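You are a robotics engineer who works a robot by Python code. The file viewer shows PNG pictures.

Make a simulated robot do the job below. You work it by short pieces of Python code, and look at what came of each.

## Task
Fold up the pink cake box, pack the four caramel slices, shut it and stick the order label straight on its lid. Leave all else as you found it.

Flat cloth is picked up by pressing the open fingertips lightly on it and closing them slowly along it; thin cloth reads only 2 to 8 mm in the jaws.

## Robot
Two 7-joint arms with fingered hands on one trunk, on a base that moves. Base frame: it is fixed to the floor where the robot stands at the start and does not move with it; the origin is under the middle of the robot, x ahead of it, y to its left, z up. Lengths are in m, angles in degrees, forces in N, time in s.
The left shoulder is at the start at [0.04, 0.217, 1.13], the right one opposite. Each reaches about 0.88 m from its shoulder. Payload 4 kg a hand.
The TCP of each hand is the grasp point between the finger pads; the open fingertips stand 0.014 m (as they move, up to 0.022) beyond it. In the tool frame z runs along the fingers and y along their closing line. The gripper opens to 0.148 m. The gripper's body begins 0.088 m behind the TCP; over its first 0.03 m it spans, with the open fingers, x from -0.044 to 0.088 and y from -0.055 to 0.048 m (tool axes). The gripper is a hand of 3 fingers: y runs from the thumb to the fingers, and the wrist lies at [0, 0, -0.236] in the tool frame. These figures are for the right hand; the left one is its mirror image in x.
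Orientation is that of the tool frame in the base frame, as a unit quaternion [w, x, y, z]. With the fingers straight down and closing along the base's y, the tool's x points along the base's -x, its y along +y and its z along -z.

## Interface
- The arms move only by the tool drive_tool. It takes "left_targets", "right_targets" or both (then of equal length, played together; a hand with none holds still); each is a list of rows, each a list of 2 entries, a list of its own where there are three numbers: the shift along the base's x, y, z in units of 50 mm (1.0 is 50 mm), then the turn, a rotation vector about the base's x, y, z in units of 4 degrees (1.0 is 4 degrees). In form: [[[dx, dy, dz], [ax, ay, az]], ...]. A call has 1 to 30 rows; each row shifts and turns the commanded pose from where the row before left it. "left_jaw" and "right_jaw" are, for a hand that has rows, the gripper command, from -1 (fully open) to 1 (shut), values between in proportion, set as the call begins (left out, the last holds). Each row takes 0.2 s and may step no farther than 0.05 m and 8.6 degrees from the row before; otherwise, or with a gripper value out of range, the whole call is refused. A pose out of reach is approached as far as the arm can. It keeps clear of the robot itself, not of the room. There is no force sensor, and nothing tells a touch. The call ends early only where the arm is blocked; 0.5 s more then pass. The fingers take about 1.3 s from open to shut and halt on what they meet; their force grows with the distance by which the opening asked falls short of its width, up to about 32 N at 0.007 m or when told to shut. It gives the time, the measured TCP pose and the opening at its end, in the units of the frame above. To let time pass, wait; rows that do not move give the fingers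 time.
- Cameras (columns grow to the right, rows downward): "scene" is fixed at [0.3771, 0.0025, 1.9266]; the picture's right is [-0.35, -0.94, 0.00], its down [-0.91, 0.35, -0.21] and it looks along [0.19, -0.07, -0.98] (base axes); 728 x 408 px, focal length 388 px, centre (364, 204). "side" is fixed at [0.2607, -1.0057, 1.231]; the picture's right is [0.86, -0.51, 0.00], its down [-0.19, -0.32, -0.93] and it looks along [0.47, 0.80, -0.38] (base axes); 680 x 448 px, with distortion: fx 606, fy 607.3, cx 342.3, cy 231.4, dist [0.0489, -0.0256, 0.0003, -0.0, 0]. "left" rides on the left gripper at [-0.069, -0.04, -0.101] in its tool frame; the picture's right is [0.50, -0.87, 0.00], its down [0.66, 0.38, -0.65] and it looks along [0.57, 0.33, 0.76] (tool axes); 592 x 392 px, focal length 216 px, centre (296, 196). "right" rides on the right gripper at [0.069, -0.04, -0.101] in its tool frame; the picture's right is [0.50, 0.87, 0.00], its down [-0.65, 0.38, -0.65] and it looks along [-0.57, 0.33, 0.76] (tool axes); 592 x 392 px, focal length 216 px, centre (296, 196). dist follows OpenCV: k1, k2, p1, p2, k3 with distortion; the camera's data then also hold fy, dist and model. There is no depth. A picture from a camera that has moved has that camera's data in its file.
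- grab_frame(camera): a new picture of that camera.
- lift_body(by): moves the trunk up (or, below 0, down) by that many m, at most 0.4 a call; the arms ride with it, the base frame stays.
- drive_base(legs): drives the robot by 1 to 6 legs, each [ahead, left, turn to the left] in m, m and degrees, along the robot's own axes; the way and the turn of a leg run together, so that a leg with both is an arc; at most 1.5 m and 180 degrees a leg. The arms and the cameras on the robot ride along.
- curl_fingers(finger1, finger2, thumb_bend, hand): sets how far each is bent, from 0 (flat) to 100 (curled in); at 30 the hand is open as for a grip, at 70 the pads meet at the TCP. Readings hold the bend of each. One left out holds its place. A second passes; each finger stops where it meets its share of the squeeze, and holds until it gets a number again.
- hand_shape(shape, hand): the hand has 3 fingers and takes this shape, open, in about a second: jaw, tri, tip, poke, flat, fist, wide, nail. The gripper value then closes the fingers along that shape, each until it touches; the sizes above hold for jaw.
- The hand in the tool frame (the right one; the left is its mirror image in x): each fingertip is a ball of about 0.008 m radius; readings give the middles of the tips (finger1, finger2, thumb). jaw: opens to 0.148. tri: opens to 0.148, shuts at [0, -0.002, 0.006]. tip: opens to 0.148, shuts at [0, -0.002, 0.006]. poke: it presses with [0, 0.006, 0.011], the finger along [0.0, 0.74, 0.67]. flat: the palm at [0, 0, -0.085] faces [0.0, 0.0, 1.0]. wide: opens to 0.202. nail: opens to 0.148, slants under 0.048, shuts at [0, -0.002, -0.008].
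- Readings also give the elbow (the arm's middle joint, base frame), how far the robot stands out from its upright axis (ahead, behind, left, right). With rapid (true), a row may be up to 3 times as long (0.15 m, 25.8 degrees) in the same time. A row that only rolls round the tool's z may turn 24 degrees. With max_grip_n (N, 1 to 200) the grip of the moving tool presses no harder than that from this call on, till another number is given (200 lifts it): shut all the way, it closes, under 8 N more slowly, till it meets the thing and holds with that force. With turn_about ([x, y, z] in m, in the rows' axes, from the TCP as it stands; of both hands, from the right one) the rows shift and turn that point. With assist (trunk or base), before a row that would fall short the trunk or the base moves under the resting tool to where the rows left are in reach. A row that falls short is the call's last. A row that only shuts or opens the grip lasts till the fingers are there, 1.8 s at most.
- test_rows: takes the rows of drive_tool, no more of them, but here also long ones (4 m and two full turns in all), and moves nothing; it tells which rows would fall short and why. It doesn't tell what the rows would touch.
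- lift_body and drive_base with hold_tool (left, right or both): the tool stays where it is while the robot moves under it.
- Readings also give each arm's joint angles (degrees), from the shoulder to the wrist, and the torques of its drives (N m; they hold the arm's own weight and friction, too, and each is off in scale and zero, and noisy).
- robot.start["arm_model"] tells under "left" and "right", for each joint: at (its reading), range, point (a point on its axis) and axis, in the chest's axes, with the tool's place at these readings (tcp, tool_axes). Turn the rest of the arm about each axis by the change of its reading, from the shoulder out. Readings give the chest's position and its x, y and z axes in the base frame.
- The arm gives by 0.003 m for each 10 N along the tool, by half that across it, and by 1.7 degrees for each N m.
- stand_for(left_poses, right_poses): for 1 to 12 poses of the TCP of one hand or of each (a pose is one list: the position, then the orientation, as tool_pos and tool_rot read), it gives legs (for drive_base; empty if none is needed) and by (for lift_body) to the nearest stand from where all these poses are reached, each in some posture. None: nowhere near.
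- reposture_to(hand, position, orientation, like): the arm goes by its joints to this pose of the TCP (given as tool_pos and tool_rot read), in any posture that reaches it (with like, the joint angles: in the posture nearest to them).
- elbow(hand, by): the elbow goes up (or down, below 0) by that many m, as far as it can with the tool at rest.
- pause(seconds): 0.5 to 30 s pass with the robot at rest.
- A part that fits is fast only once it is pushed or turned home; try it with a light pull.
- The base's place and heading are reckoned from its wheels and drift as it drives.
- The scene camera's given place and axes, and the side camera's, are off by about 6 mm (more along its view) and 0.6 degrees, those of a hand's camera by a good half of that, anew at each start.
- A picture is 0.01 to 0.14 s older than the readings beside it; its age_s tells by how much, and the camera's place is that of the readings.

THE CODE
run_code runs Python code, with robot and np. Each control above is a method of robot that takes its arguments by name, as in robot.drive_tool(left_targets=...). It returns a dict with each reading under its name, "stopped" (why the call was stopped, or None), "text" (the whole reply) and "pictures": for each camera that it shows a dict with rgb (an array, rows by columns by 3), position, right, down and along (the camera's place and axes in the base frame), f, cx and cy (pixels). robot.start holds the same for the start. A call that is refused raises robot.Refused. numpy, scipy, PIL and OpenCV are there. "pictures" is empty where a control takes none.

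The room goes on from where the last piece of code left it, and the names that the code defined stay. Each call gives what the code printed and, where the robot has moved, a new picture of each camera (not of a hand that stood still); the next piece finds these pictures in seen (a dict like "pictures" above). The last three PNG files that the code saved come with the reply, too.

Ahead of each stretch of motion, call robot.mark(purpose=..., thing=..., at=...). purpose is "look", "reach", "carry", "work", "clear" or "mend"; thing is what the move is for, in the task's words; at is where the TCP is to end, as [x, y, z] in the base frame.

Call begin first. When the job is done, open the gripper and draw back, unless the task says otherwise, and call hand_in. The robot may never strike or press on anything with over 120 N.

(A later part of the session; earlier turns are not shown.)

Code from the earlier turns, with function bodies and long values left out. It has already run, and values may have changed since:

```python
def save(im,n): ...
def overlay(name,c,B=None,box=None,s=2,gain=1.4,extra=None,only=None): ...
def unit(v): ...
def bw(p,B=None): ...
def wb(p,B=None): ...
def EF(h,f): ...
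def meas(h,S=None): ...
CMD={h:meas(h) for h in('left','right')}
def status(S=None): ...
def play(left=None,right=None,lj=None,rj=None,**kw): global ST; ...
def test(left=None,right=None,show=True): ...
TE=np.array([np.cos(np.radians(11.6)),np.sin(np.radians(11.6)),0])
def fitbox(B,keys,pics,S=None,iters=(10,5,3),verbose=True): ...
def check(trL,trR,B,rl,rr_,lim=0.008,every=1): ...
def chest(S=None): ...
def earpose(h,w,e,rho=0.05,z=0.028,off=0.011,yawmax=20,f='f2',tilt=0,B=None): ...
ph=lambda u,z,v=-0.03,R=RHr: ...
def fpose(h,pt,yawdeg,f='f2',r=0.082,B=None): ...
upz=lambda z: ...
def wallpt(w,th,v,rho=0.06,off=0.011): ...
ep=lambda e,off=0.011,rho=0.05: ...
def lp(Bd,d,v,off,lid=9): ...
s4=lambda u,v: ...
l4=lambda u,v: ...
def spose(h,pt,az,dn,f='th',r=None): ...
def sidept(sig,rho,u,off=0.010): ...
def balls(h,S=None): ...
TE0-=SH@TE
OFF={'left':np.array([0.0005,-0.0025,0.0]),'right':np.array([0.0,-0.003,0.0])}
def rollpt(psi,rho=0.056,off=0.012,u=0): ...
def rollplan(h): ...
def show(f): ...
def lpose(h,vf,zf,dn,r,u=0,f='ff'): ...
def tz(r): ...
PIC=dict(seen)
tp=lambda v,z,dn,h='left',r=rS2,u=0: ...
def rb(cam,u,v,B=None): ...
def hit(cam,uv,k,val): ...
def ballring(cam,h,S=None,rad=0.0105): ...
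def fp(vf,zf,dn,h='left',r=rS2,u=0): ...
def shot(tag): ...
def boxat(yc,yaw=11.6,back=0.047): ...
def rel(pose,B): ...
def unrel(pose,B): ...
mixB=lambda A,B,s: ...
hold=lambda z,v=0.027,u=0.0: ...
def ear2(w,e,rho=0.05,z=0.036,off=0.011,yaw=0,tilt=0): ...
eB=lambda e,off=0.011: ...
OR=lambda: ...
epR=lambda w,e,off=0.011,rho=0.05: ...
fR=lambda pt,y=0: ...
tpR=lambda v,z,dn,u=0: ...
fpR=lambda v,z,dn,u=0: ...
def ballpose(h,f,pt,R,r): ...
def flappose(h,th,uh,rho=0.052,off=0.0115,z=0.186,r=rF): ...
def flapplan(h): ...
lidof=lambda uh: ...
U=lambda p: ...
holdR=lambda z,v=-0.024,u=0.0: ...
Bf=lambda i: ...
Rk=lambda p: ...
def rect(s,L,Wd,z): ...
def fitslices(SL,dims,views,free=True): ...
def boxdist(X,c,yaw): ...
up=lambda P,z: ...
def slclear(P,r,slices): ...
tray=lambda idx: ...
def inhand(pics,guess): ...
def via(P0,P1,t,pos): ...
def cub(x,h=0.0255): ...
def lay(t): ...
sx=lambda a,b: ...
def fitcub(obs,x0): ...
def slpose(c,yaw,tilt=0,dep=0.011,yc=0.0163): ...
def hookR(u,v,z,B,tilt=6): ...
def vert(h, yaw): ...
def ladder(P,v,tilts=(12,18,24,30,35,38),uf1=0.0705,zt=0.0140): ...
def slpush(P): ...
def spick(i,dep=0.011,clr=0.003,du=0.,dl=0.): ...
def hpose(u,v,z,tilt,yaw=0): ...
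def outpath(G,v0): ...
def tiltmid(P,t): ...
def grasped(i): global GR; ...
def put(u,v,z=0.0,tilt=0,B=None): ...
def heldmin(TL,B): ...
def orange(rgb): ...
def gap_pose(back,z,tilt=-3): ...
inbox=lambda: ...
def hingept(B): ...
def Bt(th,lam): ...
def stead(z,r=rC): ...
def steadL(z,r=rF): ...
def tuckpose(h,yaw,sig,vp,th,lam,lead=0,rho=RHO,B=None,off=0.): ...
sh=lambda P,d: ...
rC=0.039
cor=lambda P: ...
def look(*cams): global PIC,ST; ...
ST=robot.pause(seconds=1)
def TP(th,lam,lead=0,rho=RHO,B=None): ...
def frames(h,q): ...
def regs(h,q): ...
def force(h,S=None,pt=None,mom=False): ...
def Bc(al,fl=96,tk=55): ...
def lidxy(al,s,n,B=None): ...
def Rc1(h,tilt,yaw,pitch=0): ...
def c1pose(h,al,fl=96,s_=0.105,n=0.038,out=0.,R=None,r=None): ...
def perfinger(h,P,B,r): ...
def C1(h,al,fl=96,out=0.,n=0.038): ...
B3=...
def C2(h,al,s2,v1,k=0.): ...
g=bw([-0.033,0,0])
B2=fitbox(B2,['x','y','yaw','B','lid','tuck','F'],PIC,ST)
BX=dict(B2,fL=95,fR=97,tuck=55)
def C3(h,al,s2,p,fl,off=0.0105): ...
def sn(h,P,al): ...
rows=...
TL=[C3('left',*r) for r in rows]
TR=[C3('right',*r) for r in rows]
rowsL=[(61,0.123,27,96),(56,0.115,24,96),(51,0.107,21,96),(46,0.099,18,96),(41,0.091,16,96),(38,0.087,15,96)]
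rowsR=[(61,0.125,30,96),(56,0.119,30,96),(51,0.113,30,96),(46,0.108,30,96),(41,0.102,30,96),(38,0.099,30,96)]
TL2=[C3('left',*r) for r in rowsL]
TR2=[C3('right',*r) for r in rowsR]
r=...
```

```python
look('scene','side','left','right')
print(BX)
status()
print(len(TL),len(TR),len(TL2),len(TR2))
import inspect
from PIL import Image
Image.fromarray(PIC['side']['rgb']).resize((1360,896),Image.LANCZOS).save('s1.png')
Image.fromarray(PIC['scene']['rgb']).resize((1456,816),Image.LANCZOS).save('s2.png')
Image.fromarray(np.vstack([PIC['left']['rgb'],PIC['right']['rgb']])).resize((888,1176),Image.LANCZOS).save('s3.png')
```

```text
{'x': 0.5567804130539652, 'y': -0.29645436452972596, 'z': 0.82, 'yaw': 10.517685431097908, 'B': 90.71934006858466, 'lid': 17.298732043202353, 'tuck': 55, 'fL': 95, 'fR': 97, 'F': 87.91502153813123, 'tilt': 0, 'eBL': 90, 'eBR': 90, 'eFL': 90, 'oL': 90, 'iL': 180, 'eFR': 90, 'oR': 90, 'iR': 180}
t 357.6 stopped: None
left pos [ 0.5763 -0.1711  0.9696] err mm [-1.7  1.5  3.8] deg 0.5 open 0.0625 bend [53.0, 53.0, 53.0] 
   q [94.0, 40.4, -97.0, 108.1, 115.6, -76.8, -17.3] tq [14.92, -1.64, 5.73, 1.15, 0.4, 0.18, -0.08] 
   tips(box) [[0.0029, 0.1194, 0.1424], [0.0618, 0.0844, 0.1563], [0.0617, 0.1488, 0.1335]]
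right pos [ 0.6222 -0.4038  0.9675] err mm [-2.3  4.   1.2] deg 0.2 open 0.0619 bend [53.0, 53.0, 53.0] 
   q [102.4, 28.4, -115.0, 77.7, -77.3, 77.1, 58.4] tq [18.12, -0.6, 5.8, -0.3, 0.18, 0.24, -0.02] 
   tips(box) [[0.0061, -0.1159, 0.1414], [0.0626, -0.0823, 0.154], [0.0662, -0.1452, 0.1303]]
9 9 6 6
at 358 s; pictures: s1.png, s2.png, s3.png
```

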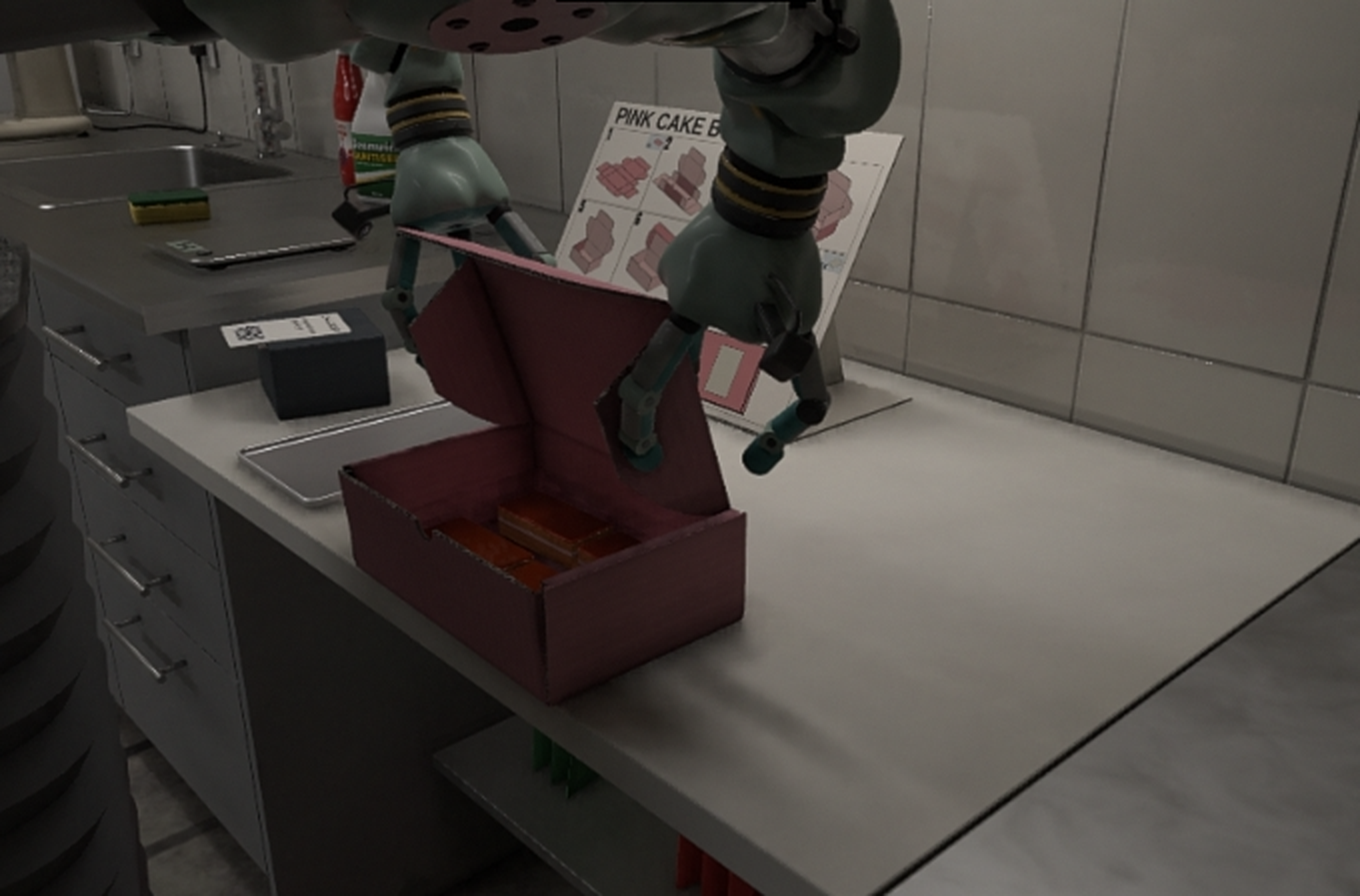

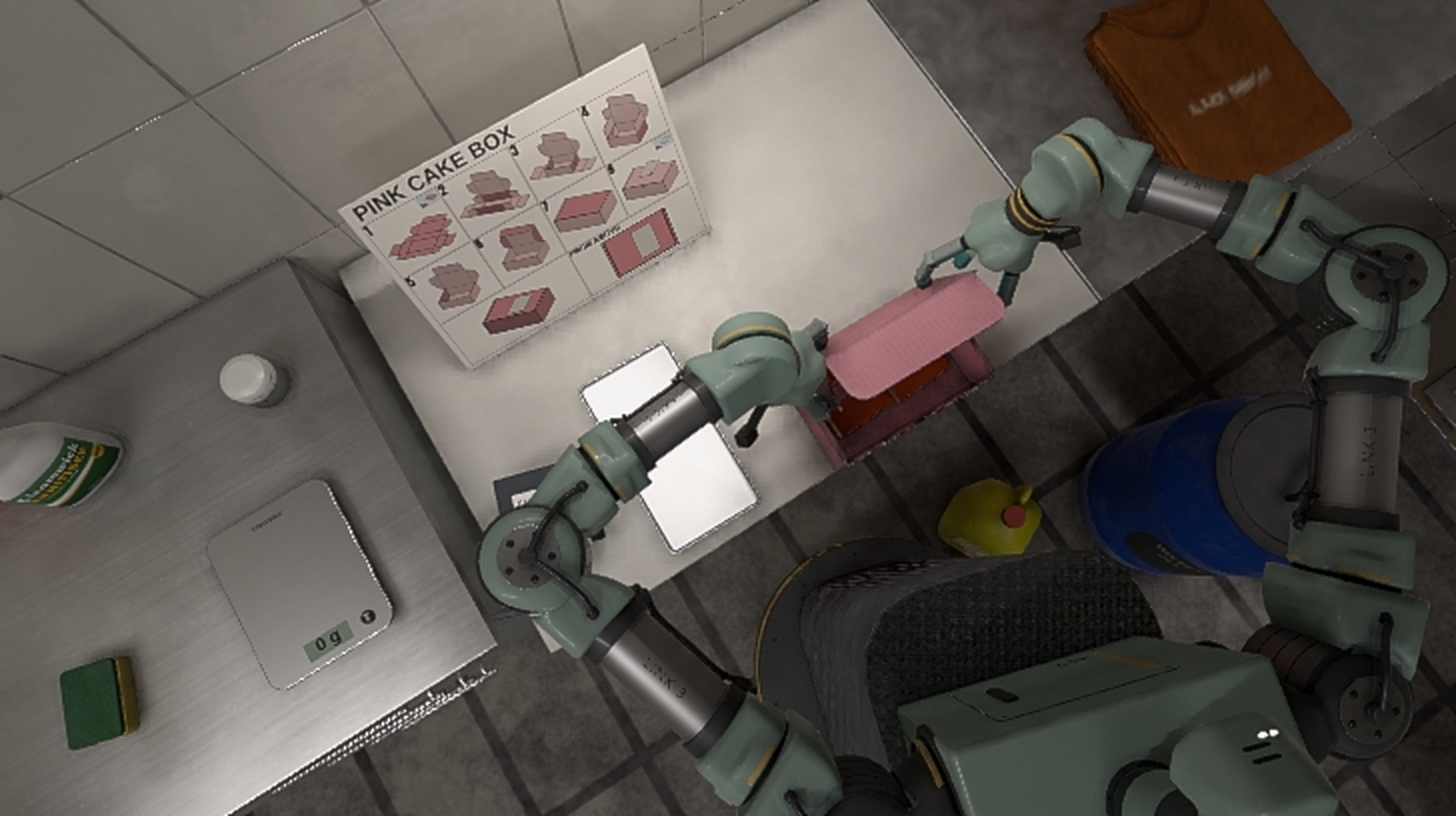

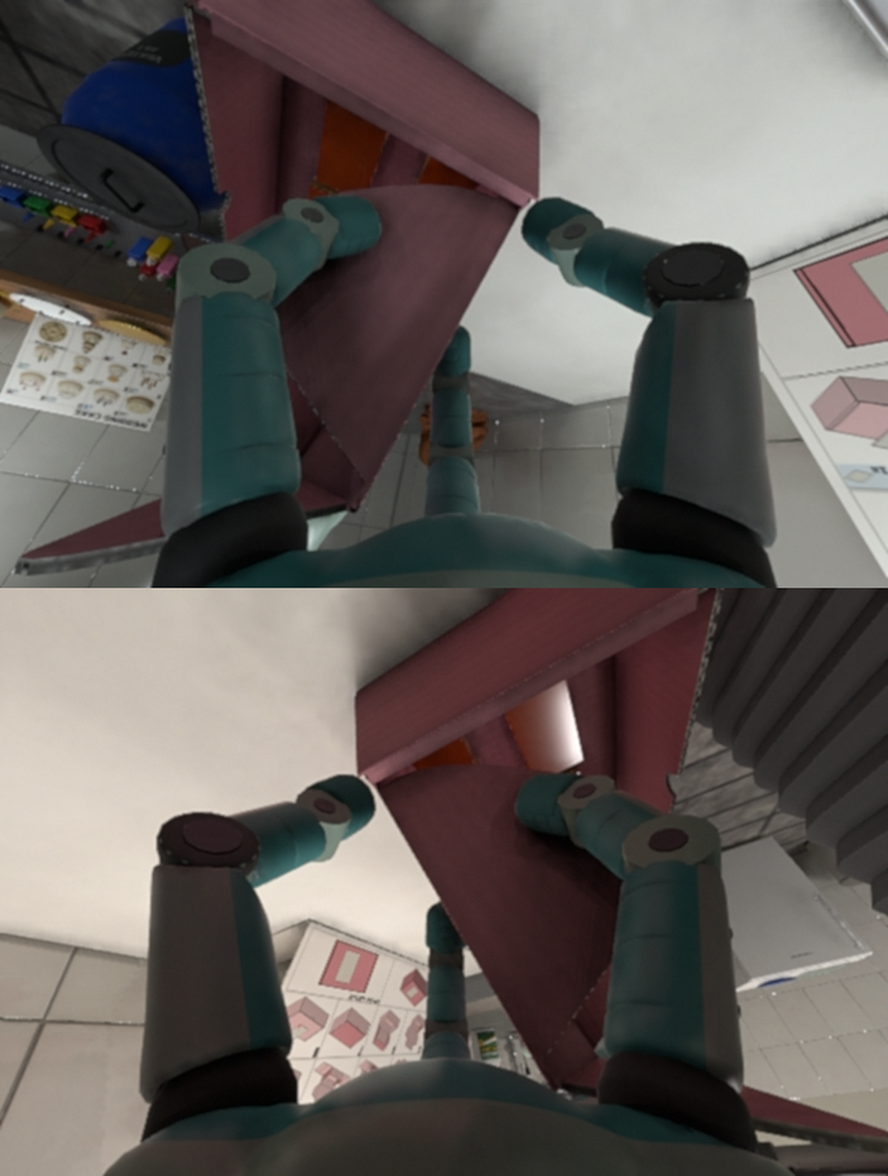

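```python
def tipsb(h,P,r=rC):
    return wb(P[0]+np.array([unit(EF(h,f))*(r+0.003)+[0,0,0.007] for f in('f1','f2','th')])@P[1].T)-OFF[h]
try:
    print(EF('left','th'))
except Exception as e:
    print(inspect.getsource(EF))
for h,T,T2 in(('left',TL,TL2),('right',TR,TR2)):
    print(h,'now',tipsb(h,CMD[h]).round(3).tolist())
    for P in T+T2: print('  ',tipsb(h,P).round(3).tolist())
print(rowsL,rowsR)
print(hingept(BX))
```

```text
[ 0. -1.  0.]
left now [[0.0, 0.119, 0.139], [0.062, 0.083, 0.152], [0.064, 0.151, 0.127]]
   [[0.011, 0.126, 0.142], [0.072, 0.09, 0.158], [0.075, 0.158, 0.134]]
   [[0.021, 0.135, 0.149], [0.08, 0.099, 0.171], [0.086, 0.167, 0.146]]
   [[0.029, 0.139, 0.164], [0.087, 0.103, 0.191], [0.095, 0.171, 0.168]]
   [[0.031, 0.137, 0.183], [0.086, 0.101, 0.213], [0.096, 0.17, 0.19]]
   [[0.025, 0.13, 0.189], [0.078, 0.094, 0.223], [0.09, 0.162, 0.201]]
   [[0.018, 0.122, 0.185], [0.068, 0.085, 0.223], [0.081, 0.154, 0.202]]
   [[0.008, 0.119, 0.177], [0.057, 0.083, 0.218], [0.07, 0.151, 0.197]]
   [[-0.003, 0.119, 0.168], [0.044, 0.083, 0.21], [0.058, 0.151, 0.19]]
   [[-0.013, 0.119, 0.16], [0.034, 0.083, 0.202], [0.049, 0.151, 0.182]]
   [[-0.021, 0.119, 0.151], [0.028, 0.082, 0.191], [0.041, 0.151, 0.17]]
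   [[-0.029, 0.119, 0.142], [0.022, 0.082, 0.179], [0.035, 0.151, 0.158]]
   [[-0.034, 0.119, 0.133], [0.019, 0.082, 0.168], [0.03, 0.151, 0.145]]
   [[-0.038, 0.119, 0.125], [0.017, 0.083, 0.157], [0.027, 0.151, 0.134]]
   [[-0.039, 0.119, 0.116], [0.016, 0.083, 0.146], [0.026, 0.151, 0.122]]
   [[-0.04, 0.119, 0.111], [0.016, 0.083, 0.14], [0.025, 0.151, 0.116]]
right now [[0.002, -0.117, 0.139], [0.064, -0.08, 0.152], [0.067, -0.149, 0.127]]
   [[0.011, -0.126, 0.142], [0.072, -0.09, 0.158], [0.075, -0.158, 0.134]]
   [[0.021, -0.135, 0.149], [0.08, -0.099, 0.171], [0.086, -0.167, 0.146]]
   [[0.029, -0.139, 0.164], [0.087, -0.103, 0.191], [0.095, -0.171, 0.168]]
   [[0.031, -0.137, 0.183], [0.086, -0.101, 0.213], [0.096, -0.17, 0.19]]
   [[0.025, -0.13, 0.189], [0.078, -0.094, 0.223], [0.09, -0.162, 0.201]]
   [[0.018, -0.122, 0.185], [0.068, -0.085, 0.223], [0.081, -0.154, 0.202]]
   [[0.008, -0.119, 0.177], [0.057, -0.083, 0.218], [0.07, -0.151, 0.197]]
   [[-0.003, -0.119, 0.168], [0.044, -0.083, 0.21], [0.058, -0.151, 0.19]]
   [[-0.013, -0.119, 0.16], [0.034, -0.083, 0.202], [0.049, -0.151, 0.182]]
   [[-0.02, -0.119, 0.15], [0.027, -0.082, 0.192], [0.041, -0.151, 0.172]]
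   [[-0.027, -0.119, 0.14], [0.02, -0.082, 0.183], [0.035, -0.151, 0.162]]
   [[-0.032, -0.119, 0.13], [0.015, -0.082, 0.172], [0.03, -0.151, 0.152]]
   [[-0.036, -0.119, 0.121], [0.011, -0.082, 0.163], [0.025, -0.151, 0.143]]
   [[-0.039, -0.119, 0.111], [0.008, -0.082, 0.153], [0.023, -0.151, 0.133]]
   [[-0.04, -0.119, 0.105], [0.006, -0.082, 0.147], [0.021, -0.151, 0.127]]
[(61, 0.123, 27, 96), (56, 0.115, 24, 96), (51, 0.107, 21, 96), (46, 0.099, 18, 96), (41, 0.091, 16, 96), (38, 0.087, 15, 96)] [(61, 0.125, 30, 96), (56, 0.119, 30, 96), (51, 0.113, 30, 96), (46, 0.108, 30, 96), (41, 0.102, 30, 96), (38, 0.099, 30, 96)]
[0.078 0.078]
at 358 s; pictures: none, as the robot has not moved
```

```python
robot.mark(purpose='mend',thing='pink cake box lid: take it higher up so that the box stays put',at=[float(x) for x in TR[4][0]])
robot.mark(purpose='work',thing='pink cake box lid with its side flaps',at=[float(x) for x in TR[-1][0]])
play(left=TL,right=TR)
status()
look()
Image.fromarray(PIC['side']['rgb']).resize((1360,896),Image.LANCZOS).save('s1.png')
print(force('left')[0],force('right')[0])
```

```text
t 360.0 stopped: None
left pos [ 0.5562 -0.1737  1.007 ] err mm [-0.5  2.9  0.7] deg 0.3 open 0.0618 bend [54.0, 53.0, 53.0] 
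   q [98.9, 39.9, -100.5, 135.2, 81.7, -88.3, 16.1] tq [13.89, -1.49, 5.59, 0.81, -0.24, 0.08, 0.03] 
   tips(box) [[-0.0084, 0.1198, 0.1627], [0.0358, 0.0865, 0.2015], [0.0472, 0.1498, 0.1832]]
right pos [ 0.5987 -0.411   1.0065] err mm [-2.7  3.4 -0.3] deg 0.1 open 0.0634 bend [53.0, 53.0, 53.0] 
   q [107.4, 46.3, -114.2, 113.0, -106.1, 46.9, 93.9] tq [14.39, -1.8, 6.28, 0.67, 0.22, -0.14, -0.12] 
   tips(box) [[-0.0107, -0.1192, 0.1614], [0.0348, -0.0861, 0.2019], [0.0473, -0.1481, 0.1823]]
[-0.98 -1.58 -1.28] [ 5.97 10.48  5.01]
at 360 s; pictures: scene, right, left, side, s1.png
```

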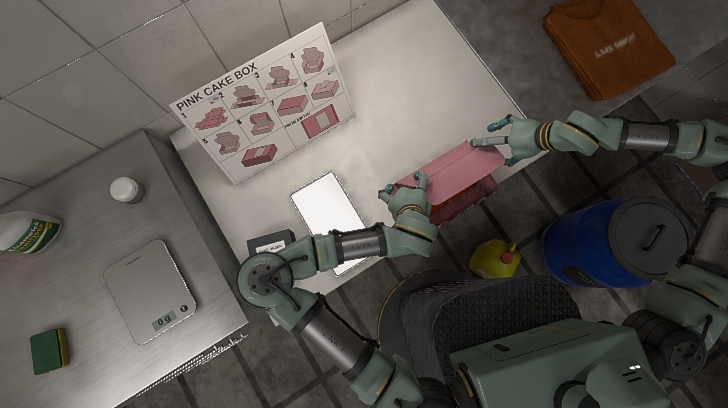

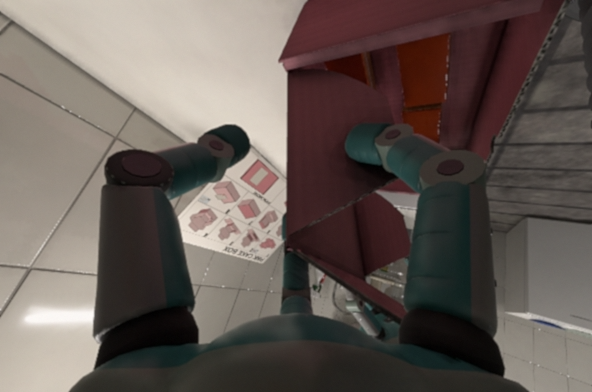

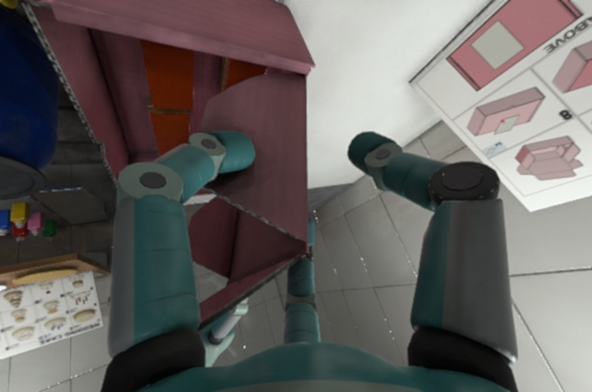

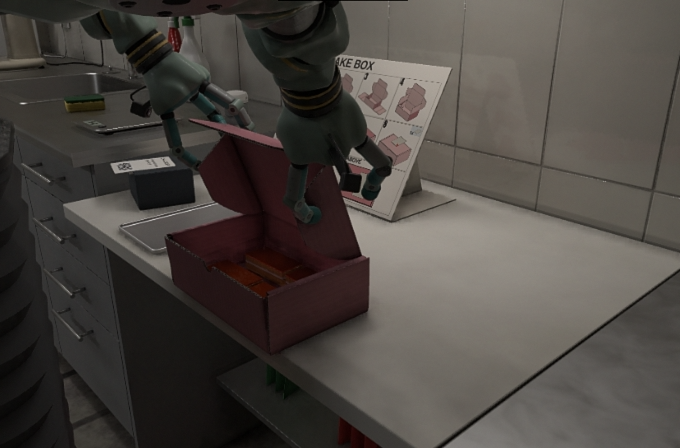

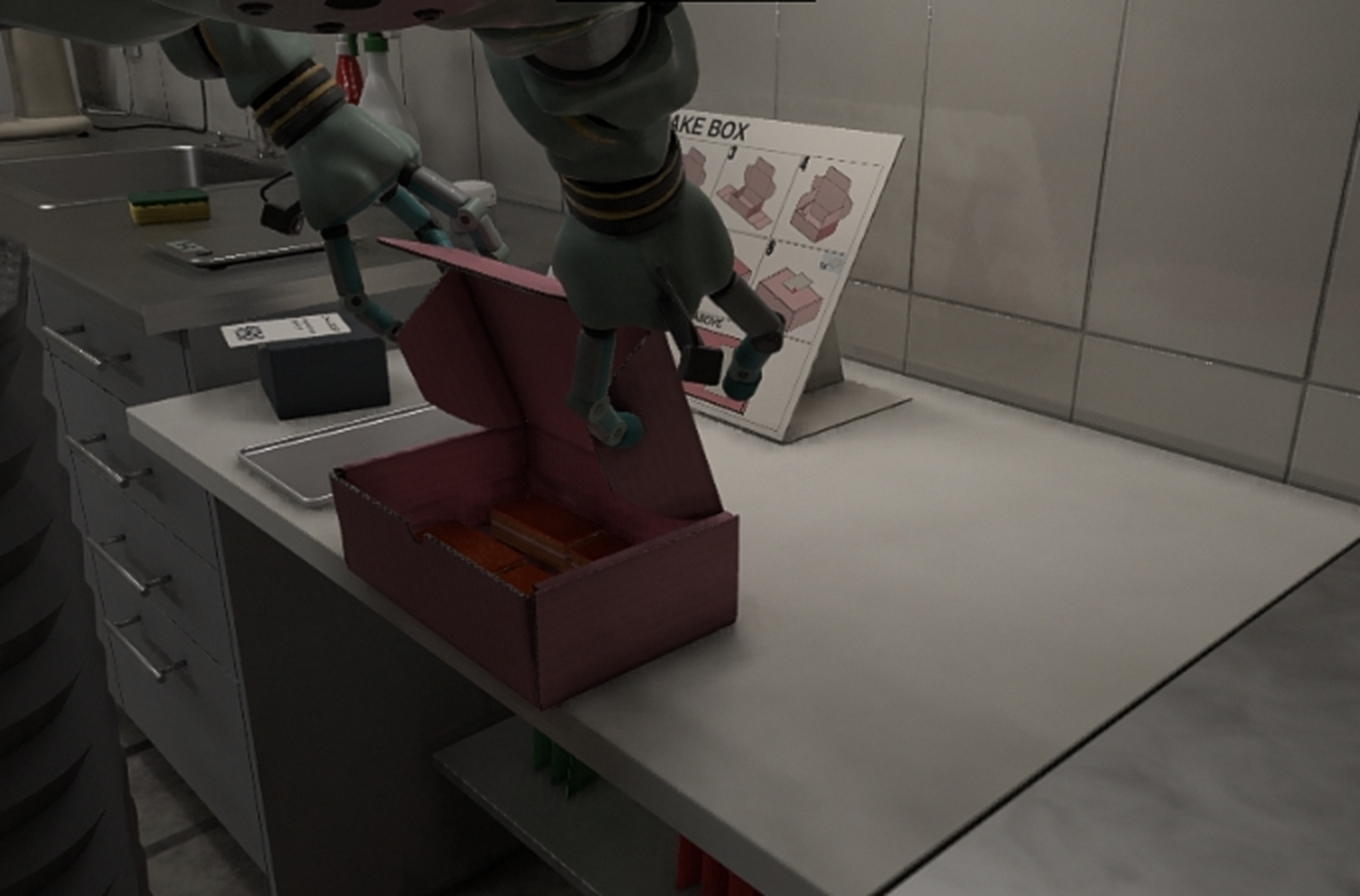

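```python
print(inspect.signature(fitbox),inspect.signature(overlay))
B1=dict(BX,lid=180-BX['B']-67,x=BX['x']-0.005)
r=fitbox(B1,['x','y','yaw','B','lid','fL','fR','tuck'],PIC,ST,6)
print(r)
print([j['range'] for j in robot.start['arm_model']['right']['joints']] if 'joints' in robot.start['arm_model']['right'] else robot.start['arm_model']['right'].keys())
```

```text
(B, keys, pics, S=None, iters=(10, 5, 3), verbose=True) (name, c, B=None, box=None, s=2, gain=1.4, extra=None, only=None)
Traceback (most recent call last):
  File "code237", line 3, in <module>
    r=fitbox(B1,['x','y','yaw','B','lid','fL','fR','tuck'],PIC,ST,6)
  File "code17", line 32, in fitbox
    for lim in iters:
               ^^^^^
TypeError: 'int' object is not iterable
at 360 s; pictures: none, as the robot has not moved
```

```python
r=fitbox(B1,['x','y','yaw','B','lid','fL','fR','tuck'],PIC,ST)
print(r)
am=robot.start['arm_model']['right']
print(type(am), am.keys() if hasattr(am,'keys') else len(am))
print(str(am)[:1500])
B2=r if isinstance(r,dict) else r[0]
save(overlay('side',PIC['side'],B2,(140,90,400,370),4,2.0),'s1.png')
save(overlay('left',PIC['left'],B2,None,2,1.6),'s2.png')
save(overlay('right',PIC['right'],B2,None,2,1.6),'s3.png')
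```

```text
Traceback (most recent call last):
  File "code238", line 1, in <module>
    r=fitbox(B1,['x','y','yaw','B','lid','fL','fR','tuck'],PIC,ST)
  File "code17", line 33, in fitbox
    X,idx=edgepts(B);sel=[]
          ~~~~~~~^^^
  File "code17", line 20, in edgepts
    for n,(q,M,poly) in panels(B).items():
                        ~~~~~~^^^
  File "code10", line 13, in panels
    M0=T(rotm([0,0,1],np.radians(B['yaw'])),[B['x'],B['y'],B['z']])@hinge([W2,0],[0,1,0],g('tilt'))
       ~^^^^^^^^^^^^^^^^^^^^^^^^^^^^^^^^^^^^^^^^^^^^^^^^^^^^^^^^^^^
TypeError: 'list' object is not callable
at 360 s; pictures: none, as the robot has not moved
```

```python
def T(R,p):
    M=np.eye(4);M[:3,:3]=R;M[:3,3]=p;return M
r=fitbox(B1,['x','y','yaw','B','lid','fL','fR','tuck'],PIC,ST)
print(r)
am=robot.start['arm_model']['right']
print(str(am)[:1500])
B2=r if isinstance(r,dict) else r[0]
save(overlay('side',PIC['side'],B2,(140,90,400,370),4,2.0),'s1.png')
save(overlay('left',PIC['left'],B2,None,2,1.6),'s2.png')
save(overlay('right',PIC['right'],B2,None,2,1.6),'s3.png')
```

```text
{'x': (0.5501, 0.0001), 'y': (-0.2983, 0.0002), 'yaw': (10.8, 0.1), 'B': (91.0, 0.2), 'lid': (19.5, 0.3), 'fL': (96.6, 1.1), 'fR': (98.5, 1.3), 'tuck': (54.9, 0.5)} [203, 264, 90, 100] med 0.49
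{'x': 0.5500541794446716, 'y': -0.2983302424156155, 'z': 0.82, 'yaw': 10.767957136094674, 'B': 91.00566848782358, 'lid': 19.526867886307407, 'tuck': 54.93976573081944, 'fL': 96.60817044361534, 'fR': 98.54896884458107, 'F': 87.91502153813123, 'tilt': 0, 'eBL': 90, 'eBR': 90, 'eFL': 90, 'oL': 90, 'iL': 180, 'eFR': 90, 'oR': 90, 'iR': 180}
{'at': [107.95, 46.37, -74.71, 115.56, -119.88, 140.41, 110.77], 'range': [[-66.0, 170.0], [-23.0, 147.0], [-147.0, 147.0], [2.0, 144.0], [-164.0, 164.0], [-164.0, 164.0], [-172.0, 172.0]], 'point': [[0.0346, -0.1455, 0.0011], [0.0346, -0.2157, 0.0012], [0.1065, -0.295, 0.0249], [0.2915, -0.46, 0.0942], [0.3382, -0.3898, 0.1354], [0.3837, -0.2173, 0.1976], [0.3842, -0.2174, 0.1426]], 'axis': [[0.0, -1.0, 0.0008], [0.3127, -0.0007, -0.9499], [0.6554, -0.7236, 0.2163], [-0.483, -0.1814, 0.8566], [0.241, 0.913, 0.3292], [-0.3031, 0.8093, -0.5032], [0.0083, -0.0006, -1.0]], 'slides': [False, False, False, False, False, False, False], 'tcp': [0.3857, -0.2175, -0.038], 'tool_axes': [[-1.0, -0.0003, -0.0083], [-0.0003, 1.0, -0.0006], [0.0083, -0.0006, -1.0]]}
at 360 s; pictures: s1.png, s2.png, s3.png
```

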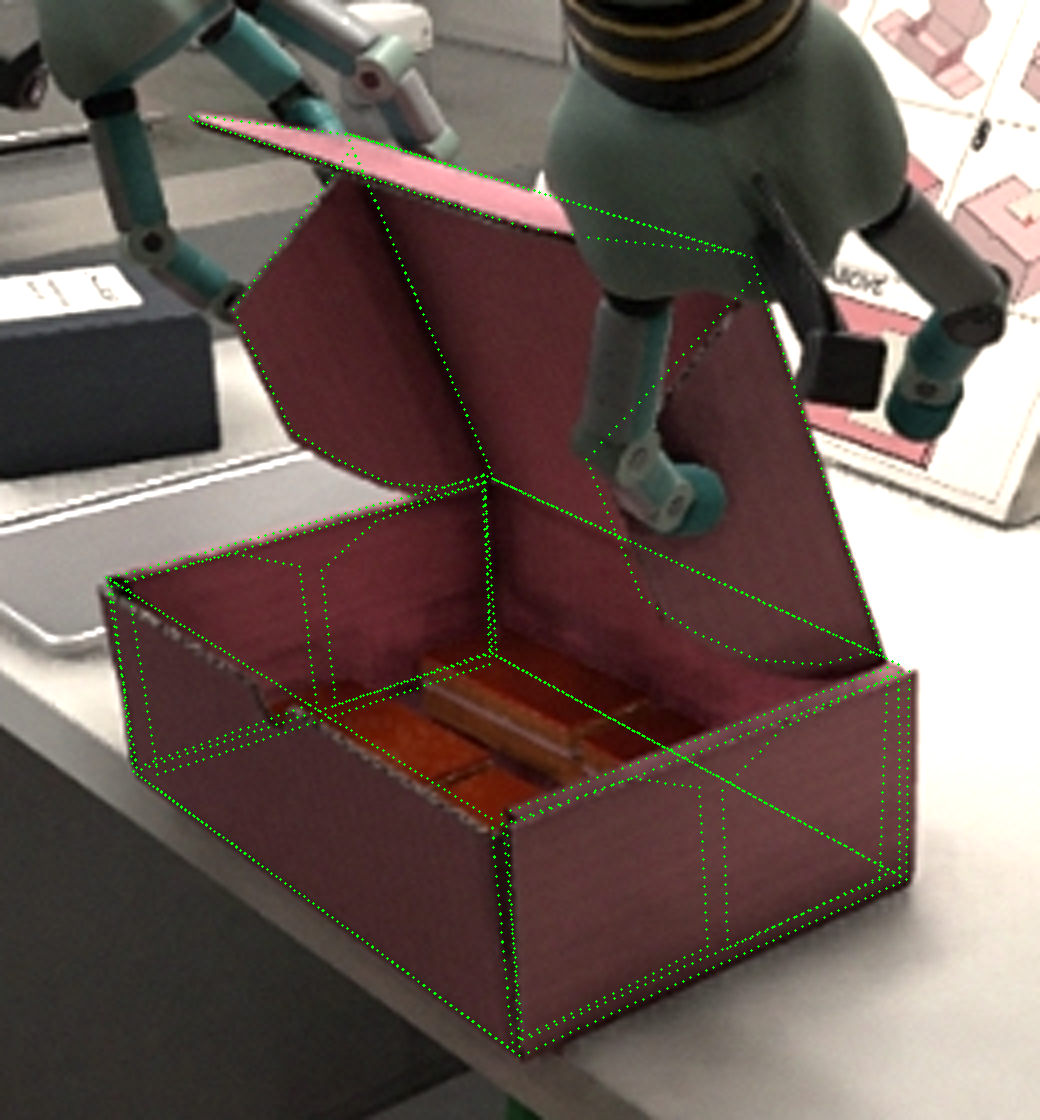

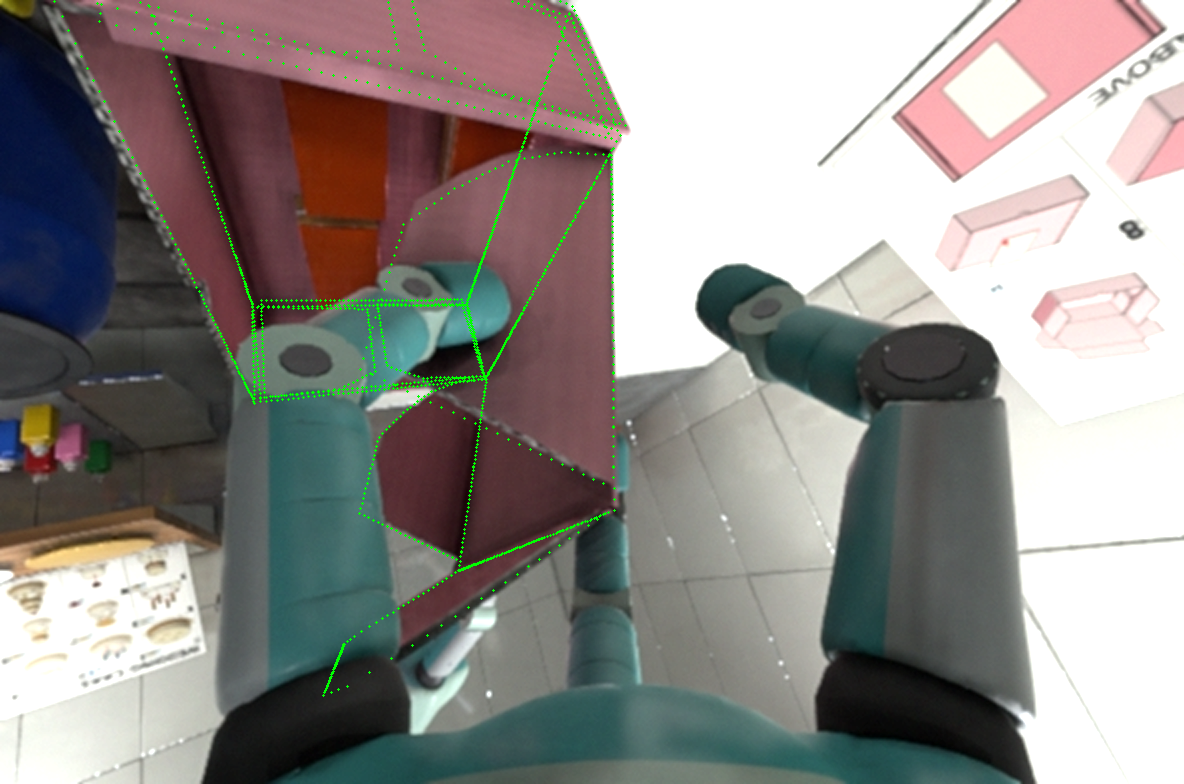

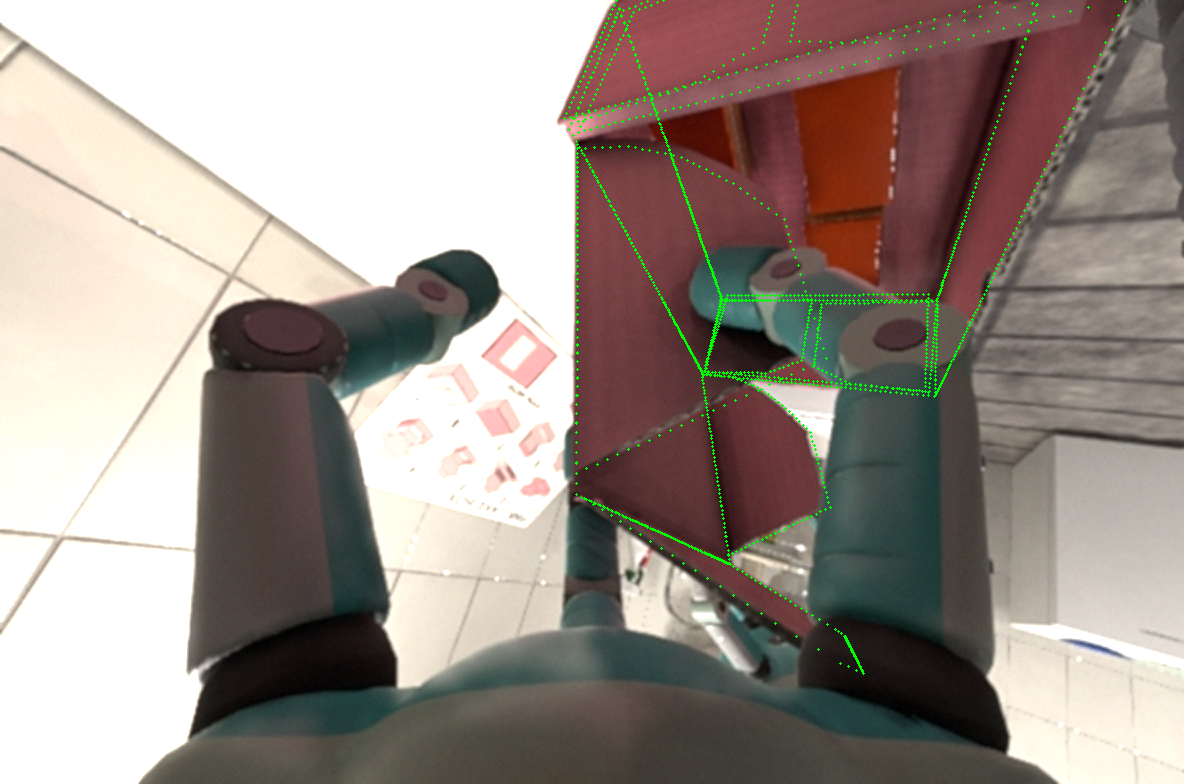

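```python
BX=dict(B2)
def lidsn(h,al,f=1,P=None):
    b=(tipsb(h,P or CMD[h]));a=np.radians(al);d=b[f,[0,2]]-hingept(BX)
    return np.round([d@[-np.cos(a),np.sin(a)],d@[-np.sin(a),-np.cos(a)],b[f,1]],4)
for h in('left','right'):
    print(h,lidsn(h,69.5,0),lidsn(h,69.5,1),lidsn(h,69.5,0,meas(h)),lidsn(h,69.5,1,meas(h)))
    print(wb(balls(h)).round(4) if True else '')
rowsL=[(66,0.125,29,96),(61,0.118,27,96),(56,0.111,24,96),(51,0.104,21,96),(46,0.097,18,96),(41,0.091,16,96),(38,0.087,15,96)]
rowsR=[(66,0.126,30,96),(61,0.120,30,96),(56,0.115,30,96),(51,0.110,30,96),(46,0.105,30,96),(41,0.101,30,96),(38,0.099,30,96)]
TL2=[C3('left',*r) for r in rowsL];TR2=[C3('right',*r) for r in rowsR]
for h,TT,rows in(('left',TL2,rowsL),('right',TR2,rowsR)):
    print(h,tipsb(h,CMD[h]).round(3).tolist())
    for P,r in zip(TT,rows): print('  ',tipsb(h,P).round(3).tolist(),sn(h,P,r[0]))
print(test(left=TL2,right=TR2))
print(TE,TE0,[ (bw([-0.0775,v,0])[:2]@TE[:2]-TE0).round(4) for v in(-.12,.12)])
```

```text
left [0.1055 0.0488 0.1195] [ 0.1287 -0.0097  0.0831] [0.1062 0.0485 0.1225] [ 0.1291 -0.01    0.0859]
[[-0.003   0.1202  0.1603]
 [ 0.0444  0.0842  0.2022]
 [ 0.057   0.1522  0.1824]]
right [ 0.1058  0.0498 -0.1182] [ 0.129  -0.009  -0.0822] [ 0.1063  0.0518 -0.1144] [ 0.1294 -0.0071 -0.0784]
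[[-0.0064 -0.1183  0.1591]
 [ 0.0427 -0.0829  0.2026]
 [ 0.056  -0.1498  0.1816]]
left [[-0.005, 0.119, 0.16], [0.042, 0.083, 0.202], [0.057, 0.151, 0.182]]
   [[-0.011, 0.119, 0.155], [0.036, 0.083, 0.196], [0.051, 0.151, 0.176]] s1 0.106 n1 0.050 v1 0.1188
   [[-0.019, 0.119, 0.147], [0.03, 0.082, 0.186], [0.043, 0.151, 0.165]] s1 0.107 n1 0.052 v1 0.1186
   [[-0.027, 0.119, 0.139], [0.024, 0.082, 0.176], [0.037, 0.151, 0.154]] s1 0.109 n1 0.053 v1 0.1185
   [[-0.033, 0.119, 0.131], [0.02, 0.082, 0.165], [0.032, 0.151, 0.143]] s1 0.111 n1 0.052 v1 0.1186
   [[-0.037, 0.119, 0.123], [0.018, 0.083, 0.155], [0.028, 0.151, 0.132]] s1 0.112 n1 0.051 v1 0.1187
   [[-0.04, 0.119, 0.116], [0.016, 0.083, 0.146], [0.025, 0.151, 0.122]] s1 0.114 n1 0.048 v1 0.1190
   [[-0.041, 0.119, 0.111], [0.016, 0.083, 0.14], [0.024, 0.151, 0.116]] s1 0.114 n1 0.047 v1 0.1192
right [[-0.006, -0.118, 0.16], [0.041, -0.082, 0.202], [0.055, -0.151, 0.182]]
   [[-0.011, -0.119, 0.155], [0.036, -0.083, 0.197], [0.051, -0.151, 0.177]] s1 0.106 n1 0.049 v1 -0.1189
   [[-0.018, -0.119, 0.146], [0.029, -0.082, 0.188], [0.043, -0.151, 0.168]] s1 0.106 n1 0.051 v1 -0.1187
   [[-0.025, -0.119, 0.137], [0.022, -0.082, 0.179], [0.037, -0.151, 0.159]] s1 0.106 n1 0.052 v1 -0.1186
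   [[-0.03, -0.119, 0.128], [0.017, -0.082, 0.17], [0.031, -0.151, 0.15]] s1 0.107 n1 0.052 v1 -0.1185
   [[-0.035, -0.119, 0.119], [0.012, -0.082, 0.161], [0.027, -0.151, 0.141]] s1 0.107 n1 0.053 v1 -0.1185
   [[-0.039, -0.119, 0.11], [0.008, -0.082, 0.152], [0.023, -0.151, 0.132]] s1 0.109 n1 0.052 v1 -0.1186
   [[-0.041, -0.119, 0.105], [0.006, -0.082, 0.147], [0.021, -0.151, 0.127]] s1 0.110 n1 0.052 v1 -0.1186
every row is in reach
left fingertips at the last pose, as now bent (base frame): [[0.491, -0.188, 0.934], [0.548, -0.211, 0.96], [0.544, -0.147, 0.938]]
right fingertips at the last pose, as now bent (base frame): [[0.534, -0.422, 0.927], [0.572, -0.381, 0.967], [0.597, -0.441, 0.948]]
{'stopped': None, 'text': 'every row is in reach\nleft fingertips at the last pose, as now bent (base frame): [[0.491, -0.188, 0.934], [0.548, -0.211, 0.96], [0.544, -0.147, 0.938]]\nright fingertips at the last pose, as now bent (base frame): [[0.534, -0.422, 0.927], [0.572, -0.381, 0.967], [0.597, -0.441, 0.948]]', 'every row is in reach': '', 'left fingertips at the last pose, as now bent (base frame)': [[0.491, -0.188, 0.934], [0.548, -0.211, 0.96], [0.544, -0.147, 0.938]], 'right fingertips at the last pose, as now bent (base frame)': [[0.534, -0.422, 0.927], [0.572, -0.381, 0.967], [0.597, -0.441, 0.948]], 'pictures': {}}
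[0.9796 0.2011 0.    ] 0.4082374891004106 [np.float64(-0.0086), np.float64(-0.0052)]
at 360 s; pictures: scene, side
```

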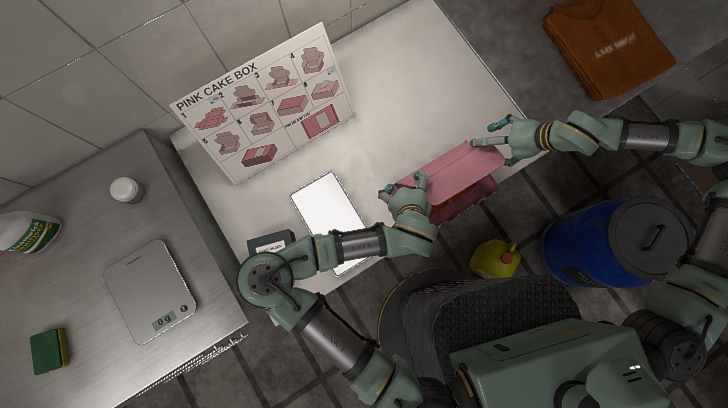

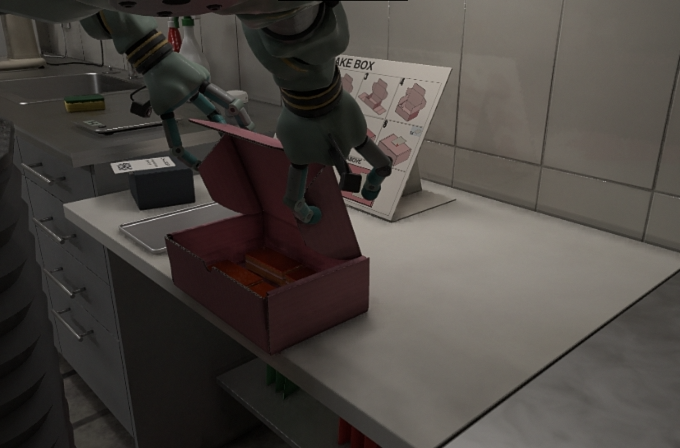

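```python
rowsL=[(66,0.125,29,96),(61,0.117,27,96),(56,0.108,24,96),(51,0.100,21,96),(46,0.092,18,96),(41,0.085,16,96),(38,0.081,15,96)]
rowsR=[(66,0.126,30,96),(61,0.120,30,96),(56,0.114,30,96),(51,0.108,30,96),(46,0.103,30,96),(41,0.098,30,96),(38,0.095,30,96)]
TL2=[C3('left',*r) for r in rowsL];TR2=[C3('right',*r) for r in rowsR]
robot.mark(purpose='work',thing='pink cake box lid: side flaps inside the walls',at=[float(x) for x in TR2[-1][0]])
play(left=TL2,right=TR2)
status()
look()
B1=dict(BX,lid=180-BX['B']-39)
B2=fitbox(B1,['x','y','yaw','B','lid','tuck'],PIC,ST)
save(overlay('side',PIC['side'],B2,(140,90,400,370),4,2.0),'s1.png')
```

```text
t 362.0 stopped: None
left pos [ 0.5304 -0.1813  0.9449] err mm [-1.8  0.1  0.3] deg 0.3 open 0.0635 bend [53.0, 53.0, 53.0] 
   q [92.1, 40.7, -100.5, 129.2, 87.3, -78.7, 7.6] tq [14.95, -1.28, 6.07, 0.18, 0.0, -0.07, 0.06] 
   tips(box) [[-0.0346, 0.1188, 0.1079], [0.0193, 0.0837, 0.1359], [0.0261, 0.1475, 0.1146]]
right pos [ 0.5666 -0.4168  0.9476] err mm [-3.8  3.7 -2. ] deg 0.2 open 0.0628 bend [53.0, 53.0, 53.0] 
   q [101.5, 49.2, -116.9, 119.0, -119.5, 43.1, 104.2] tq [12.96, -0.31, 5.63, 1.11, -0.07, 0.06, -0.07] 
   tips(box) [[-0.037, -0.1184, 0.1029], [0.0065, -0.0844, 0.1422], [0.0211, -0.1474, 0.1234]]
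{'x': (0.5496, 0.0001), 'y': (-0.2994, 0.0001), 'yaw': (10.7, 0.1), 'B': (90.5, 0.2), 'lid': (52.0, 0.2), 'tuck': (54.1, 0.2)} [164, 221, 184, 152] med 0.50
at 362 s; pictures: scene, right, left, side, s1.png
```

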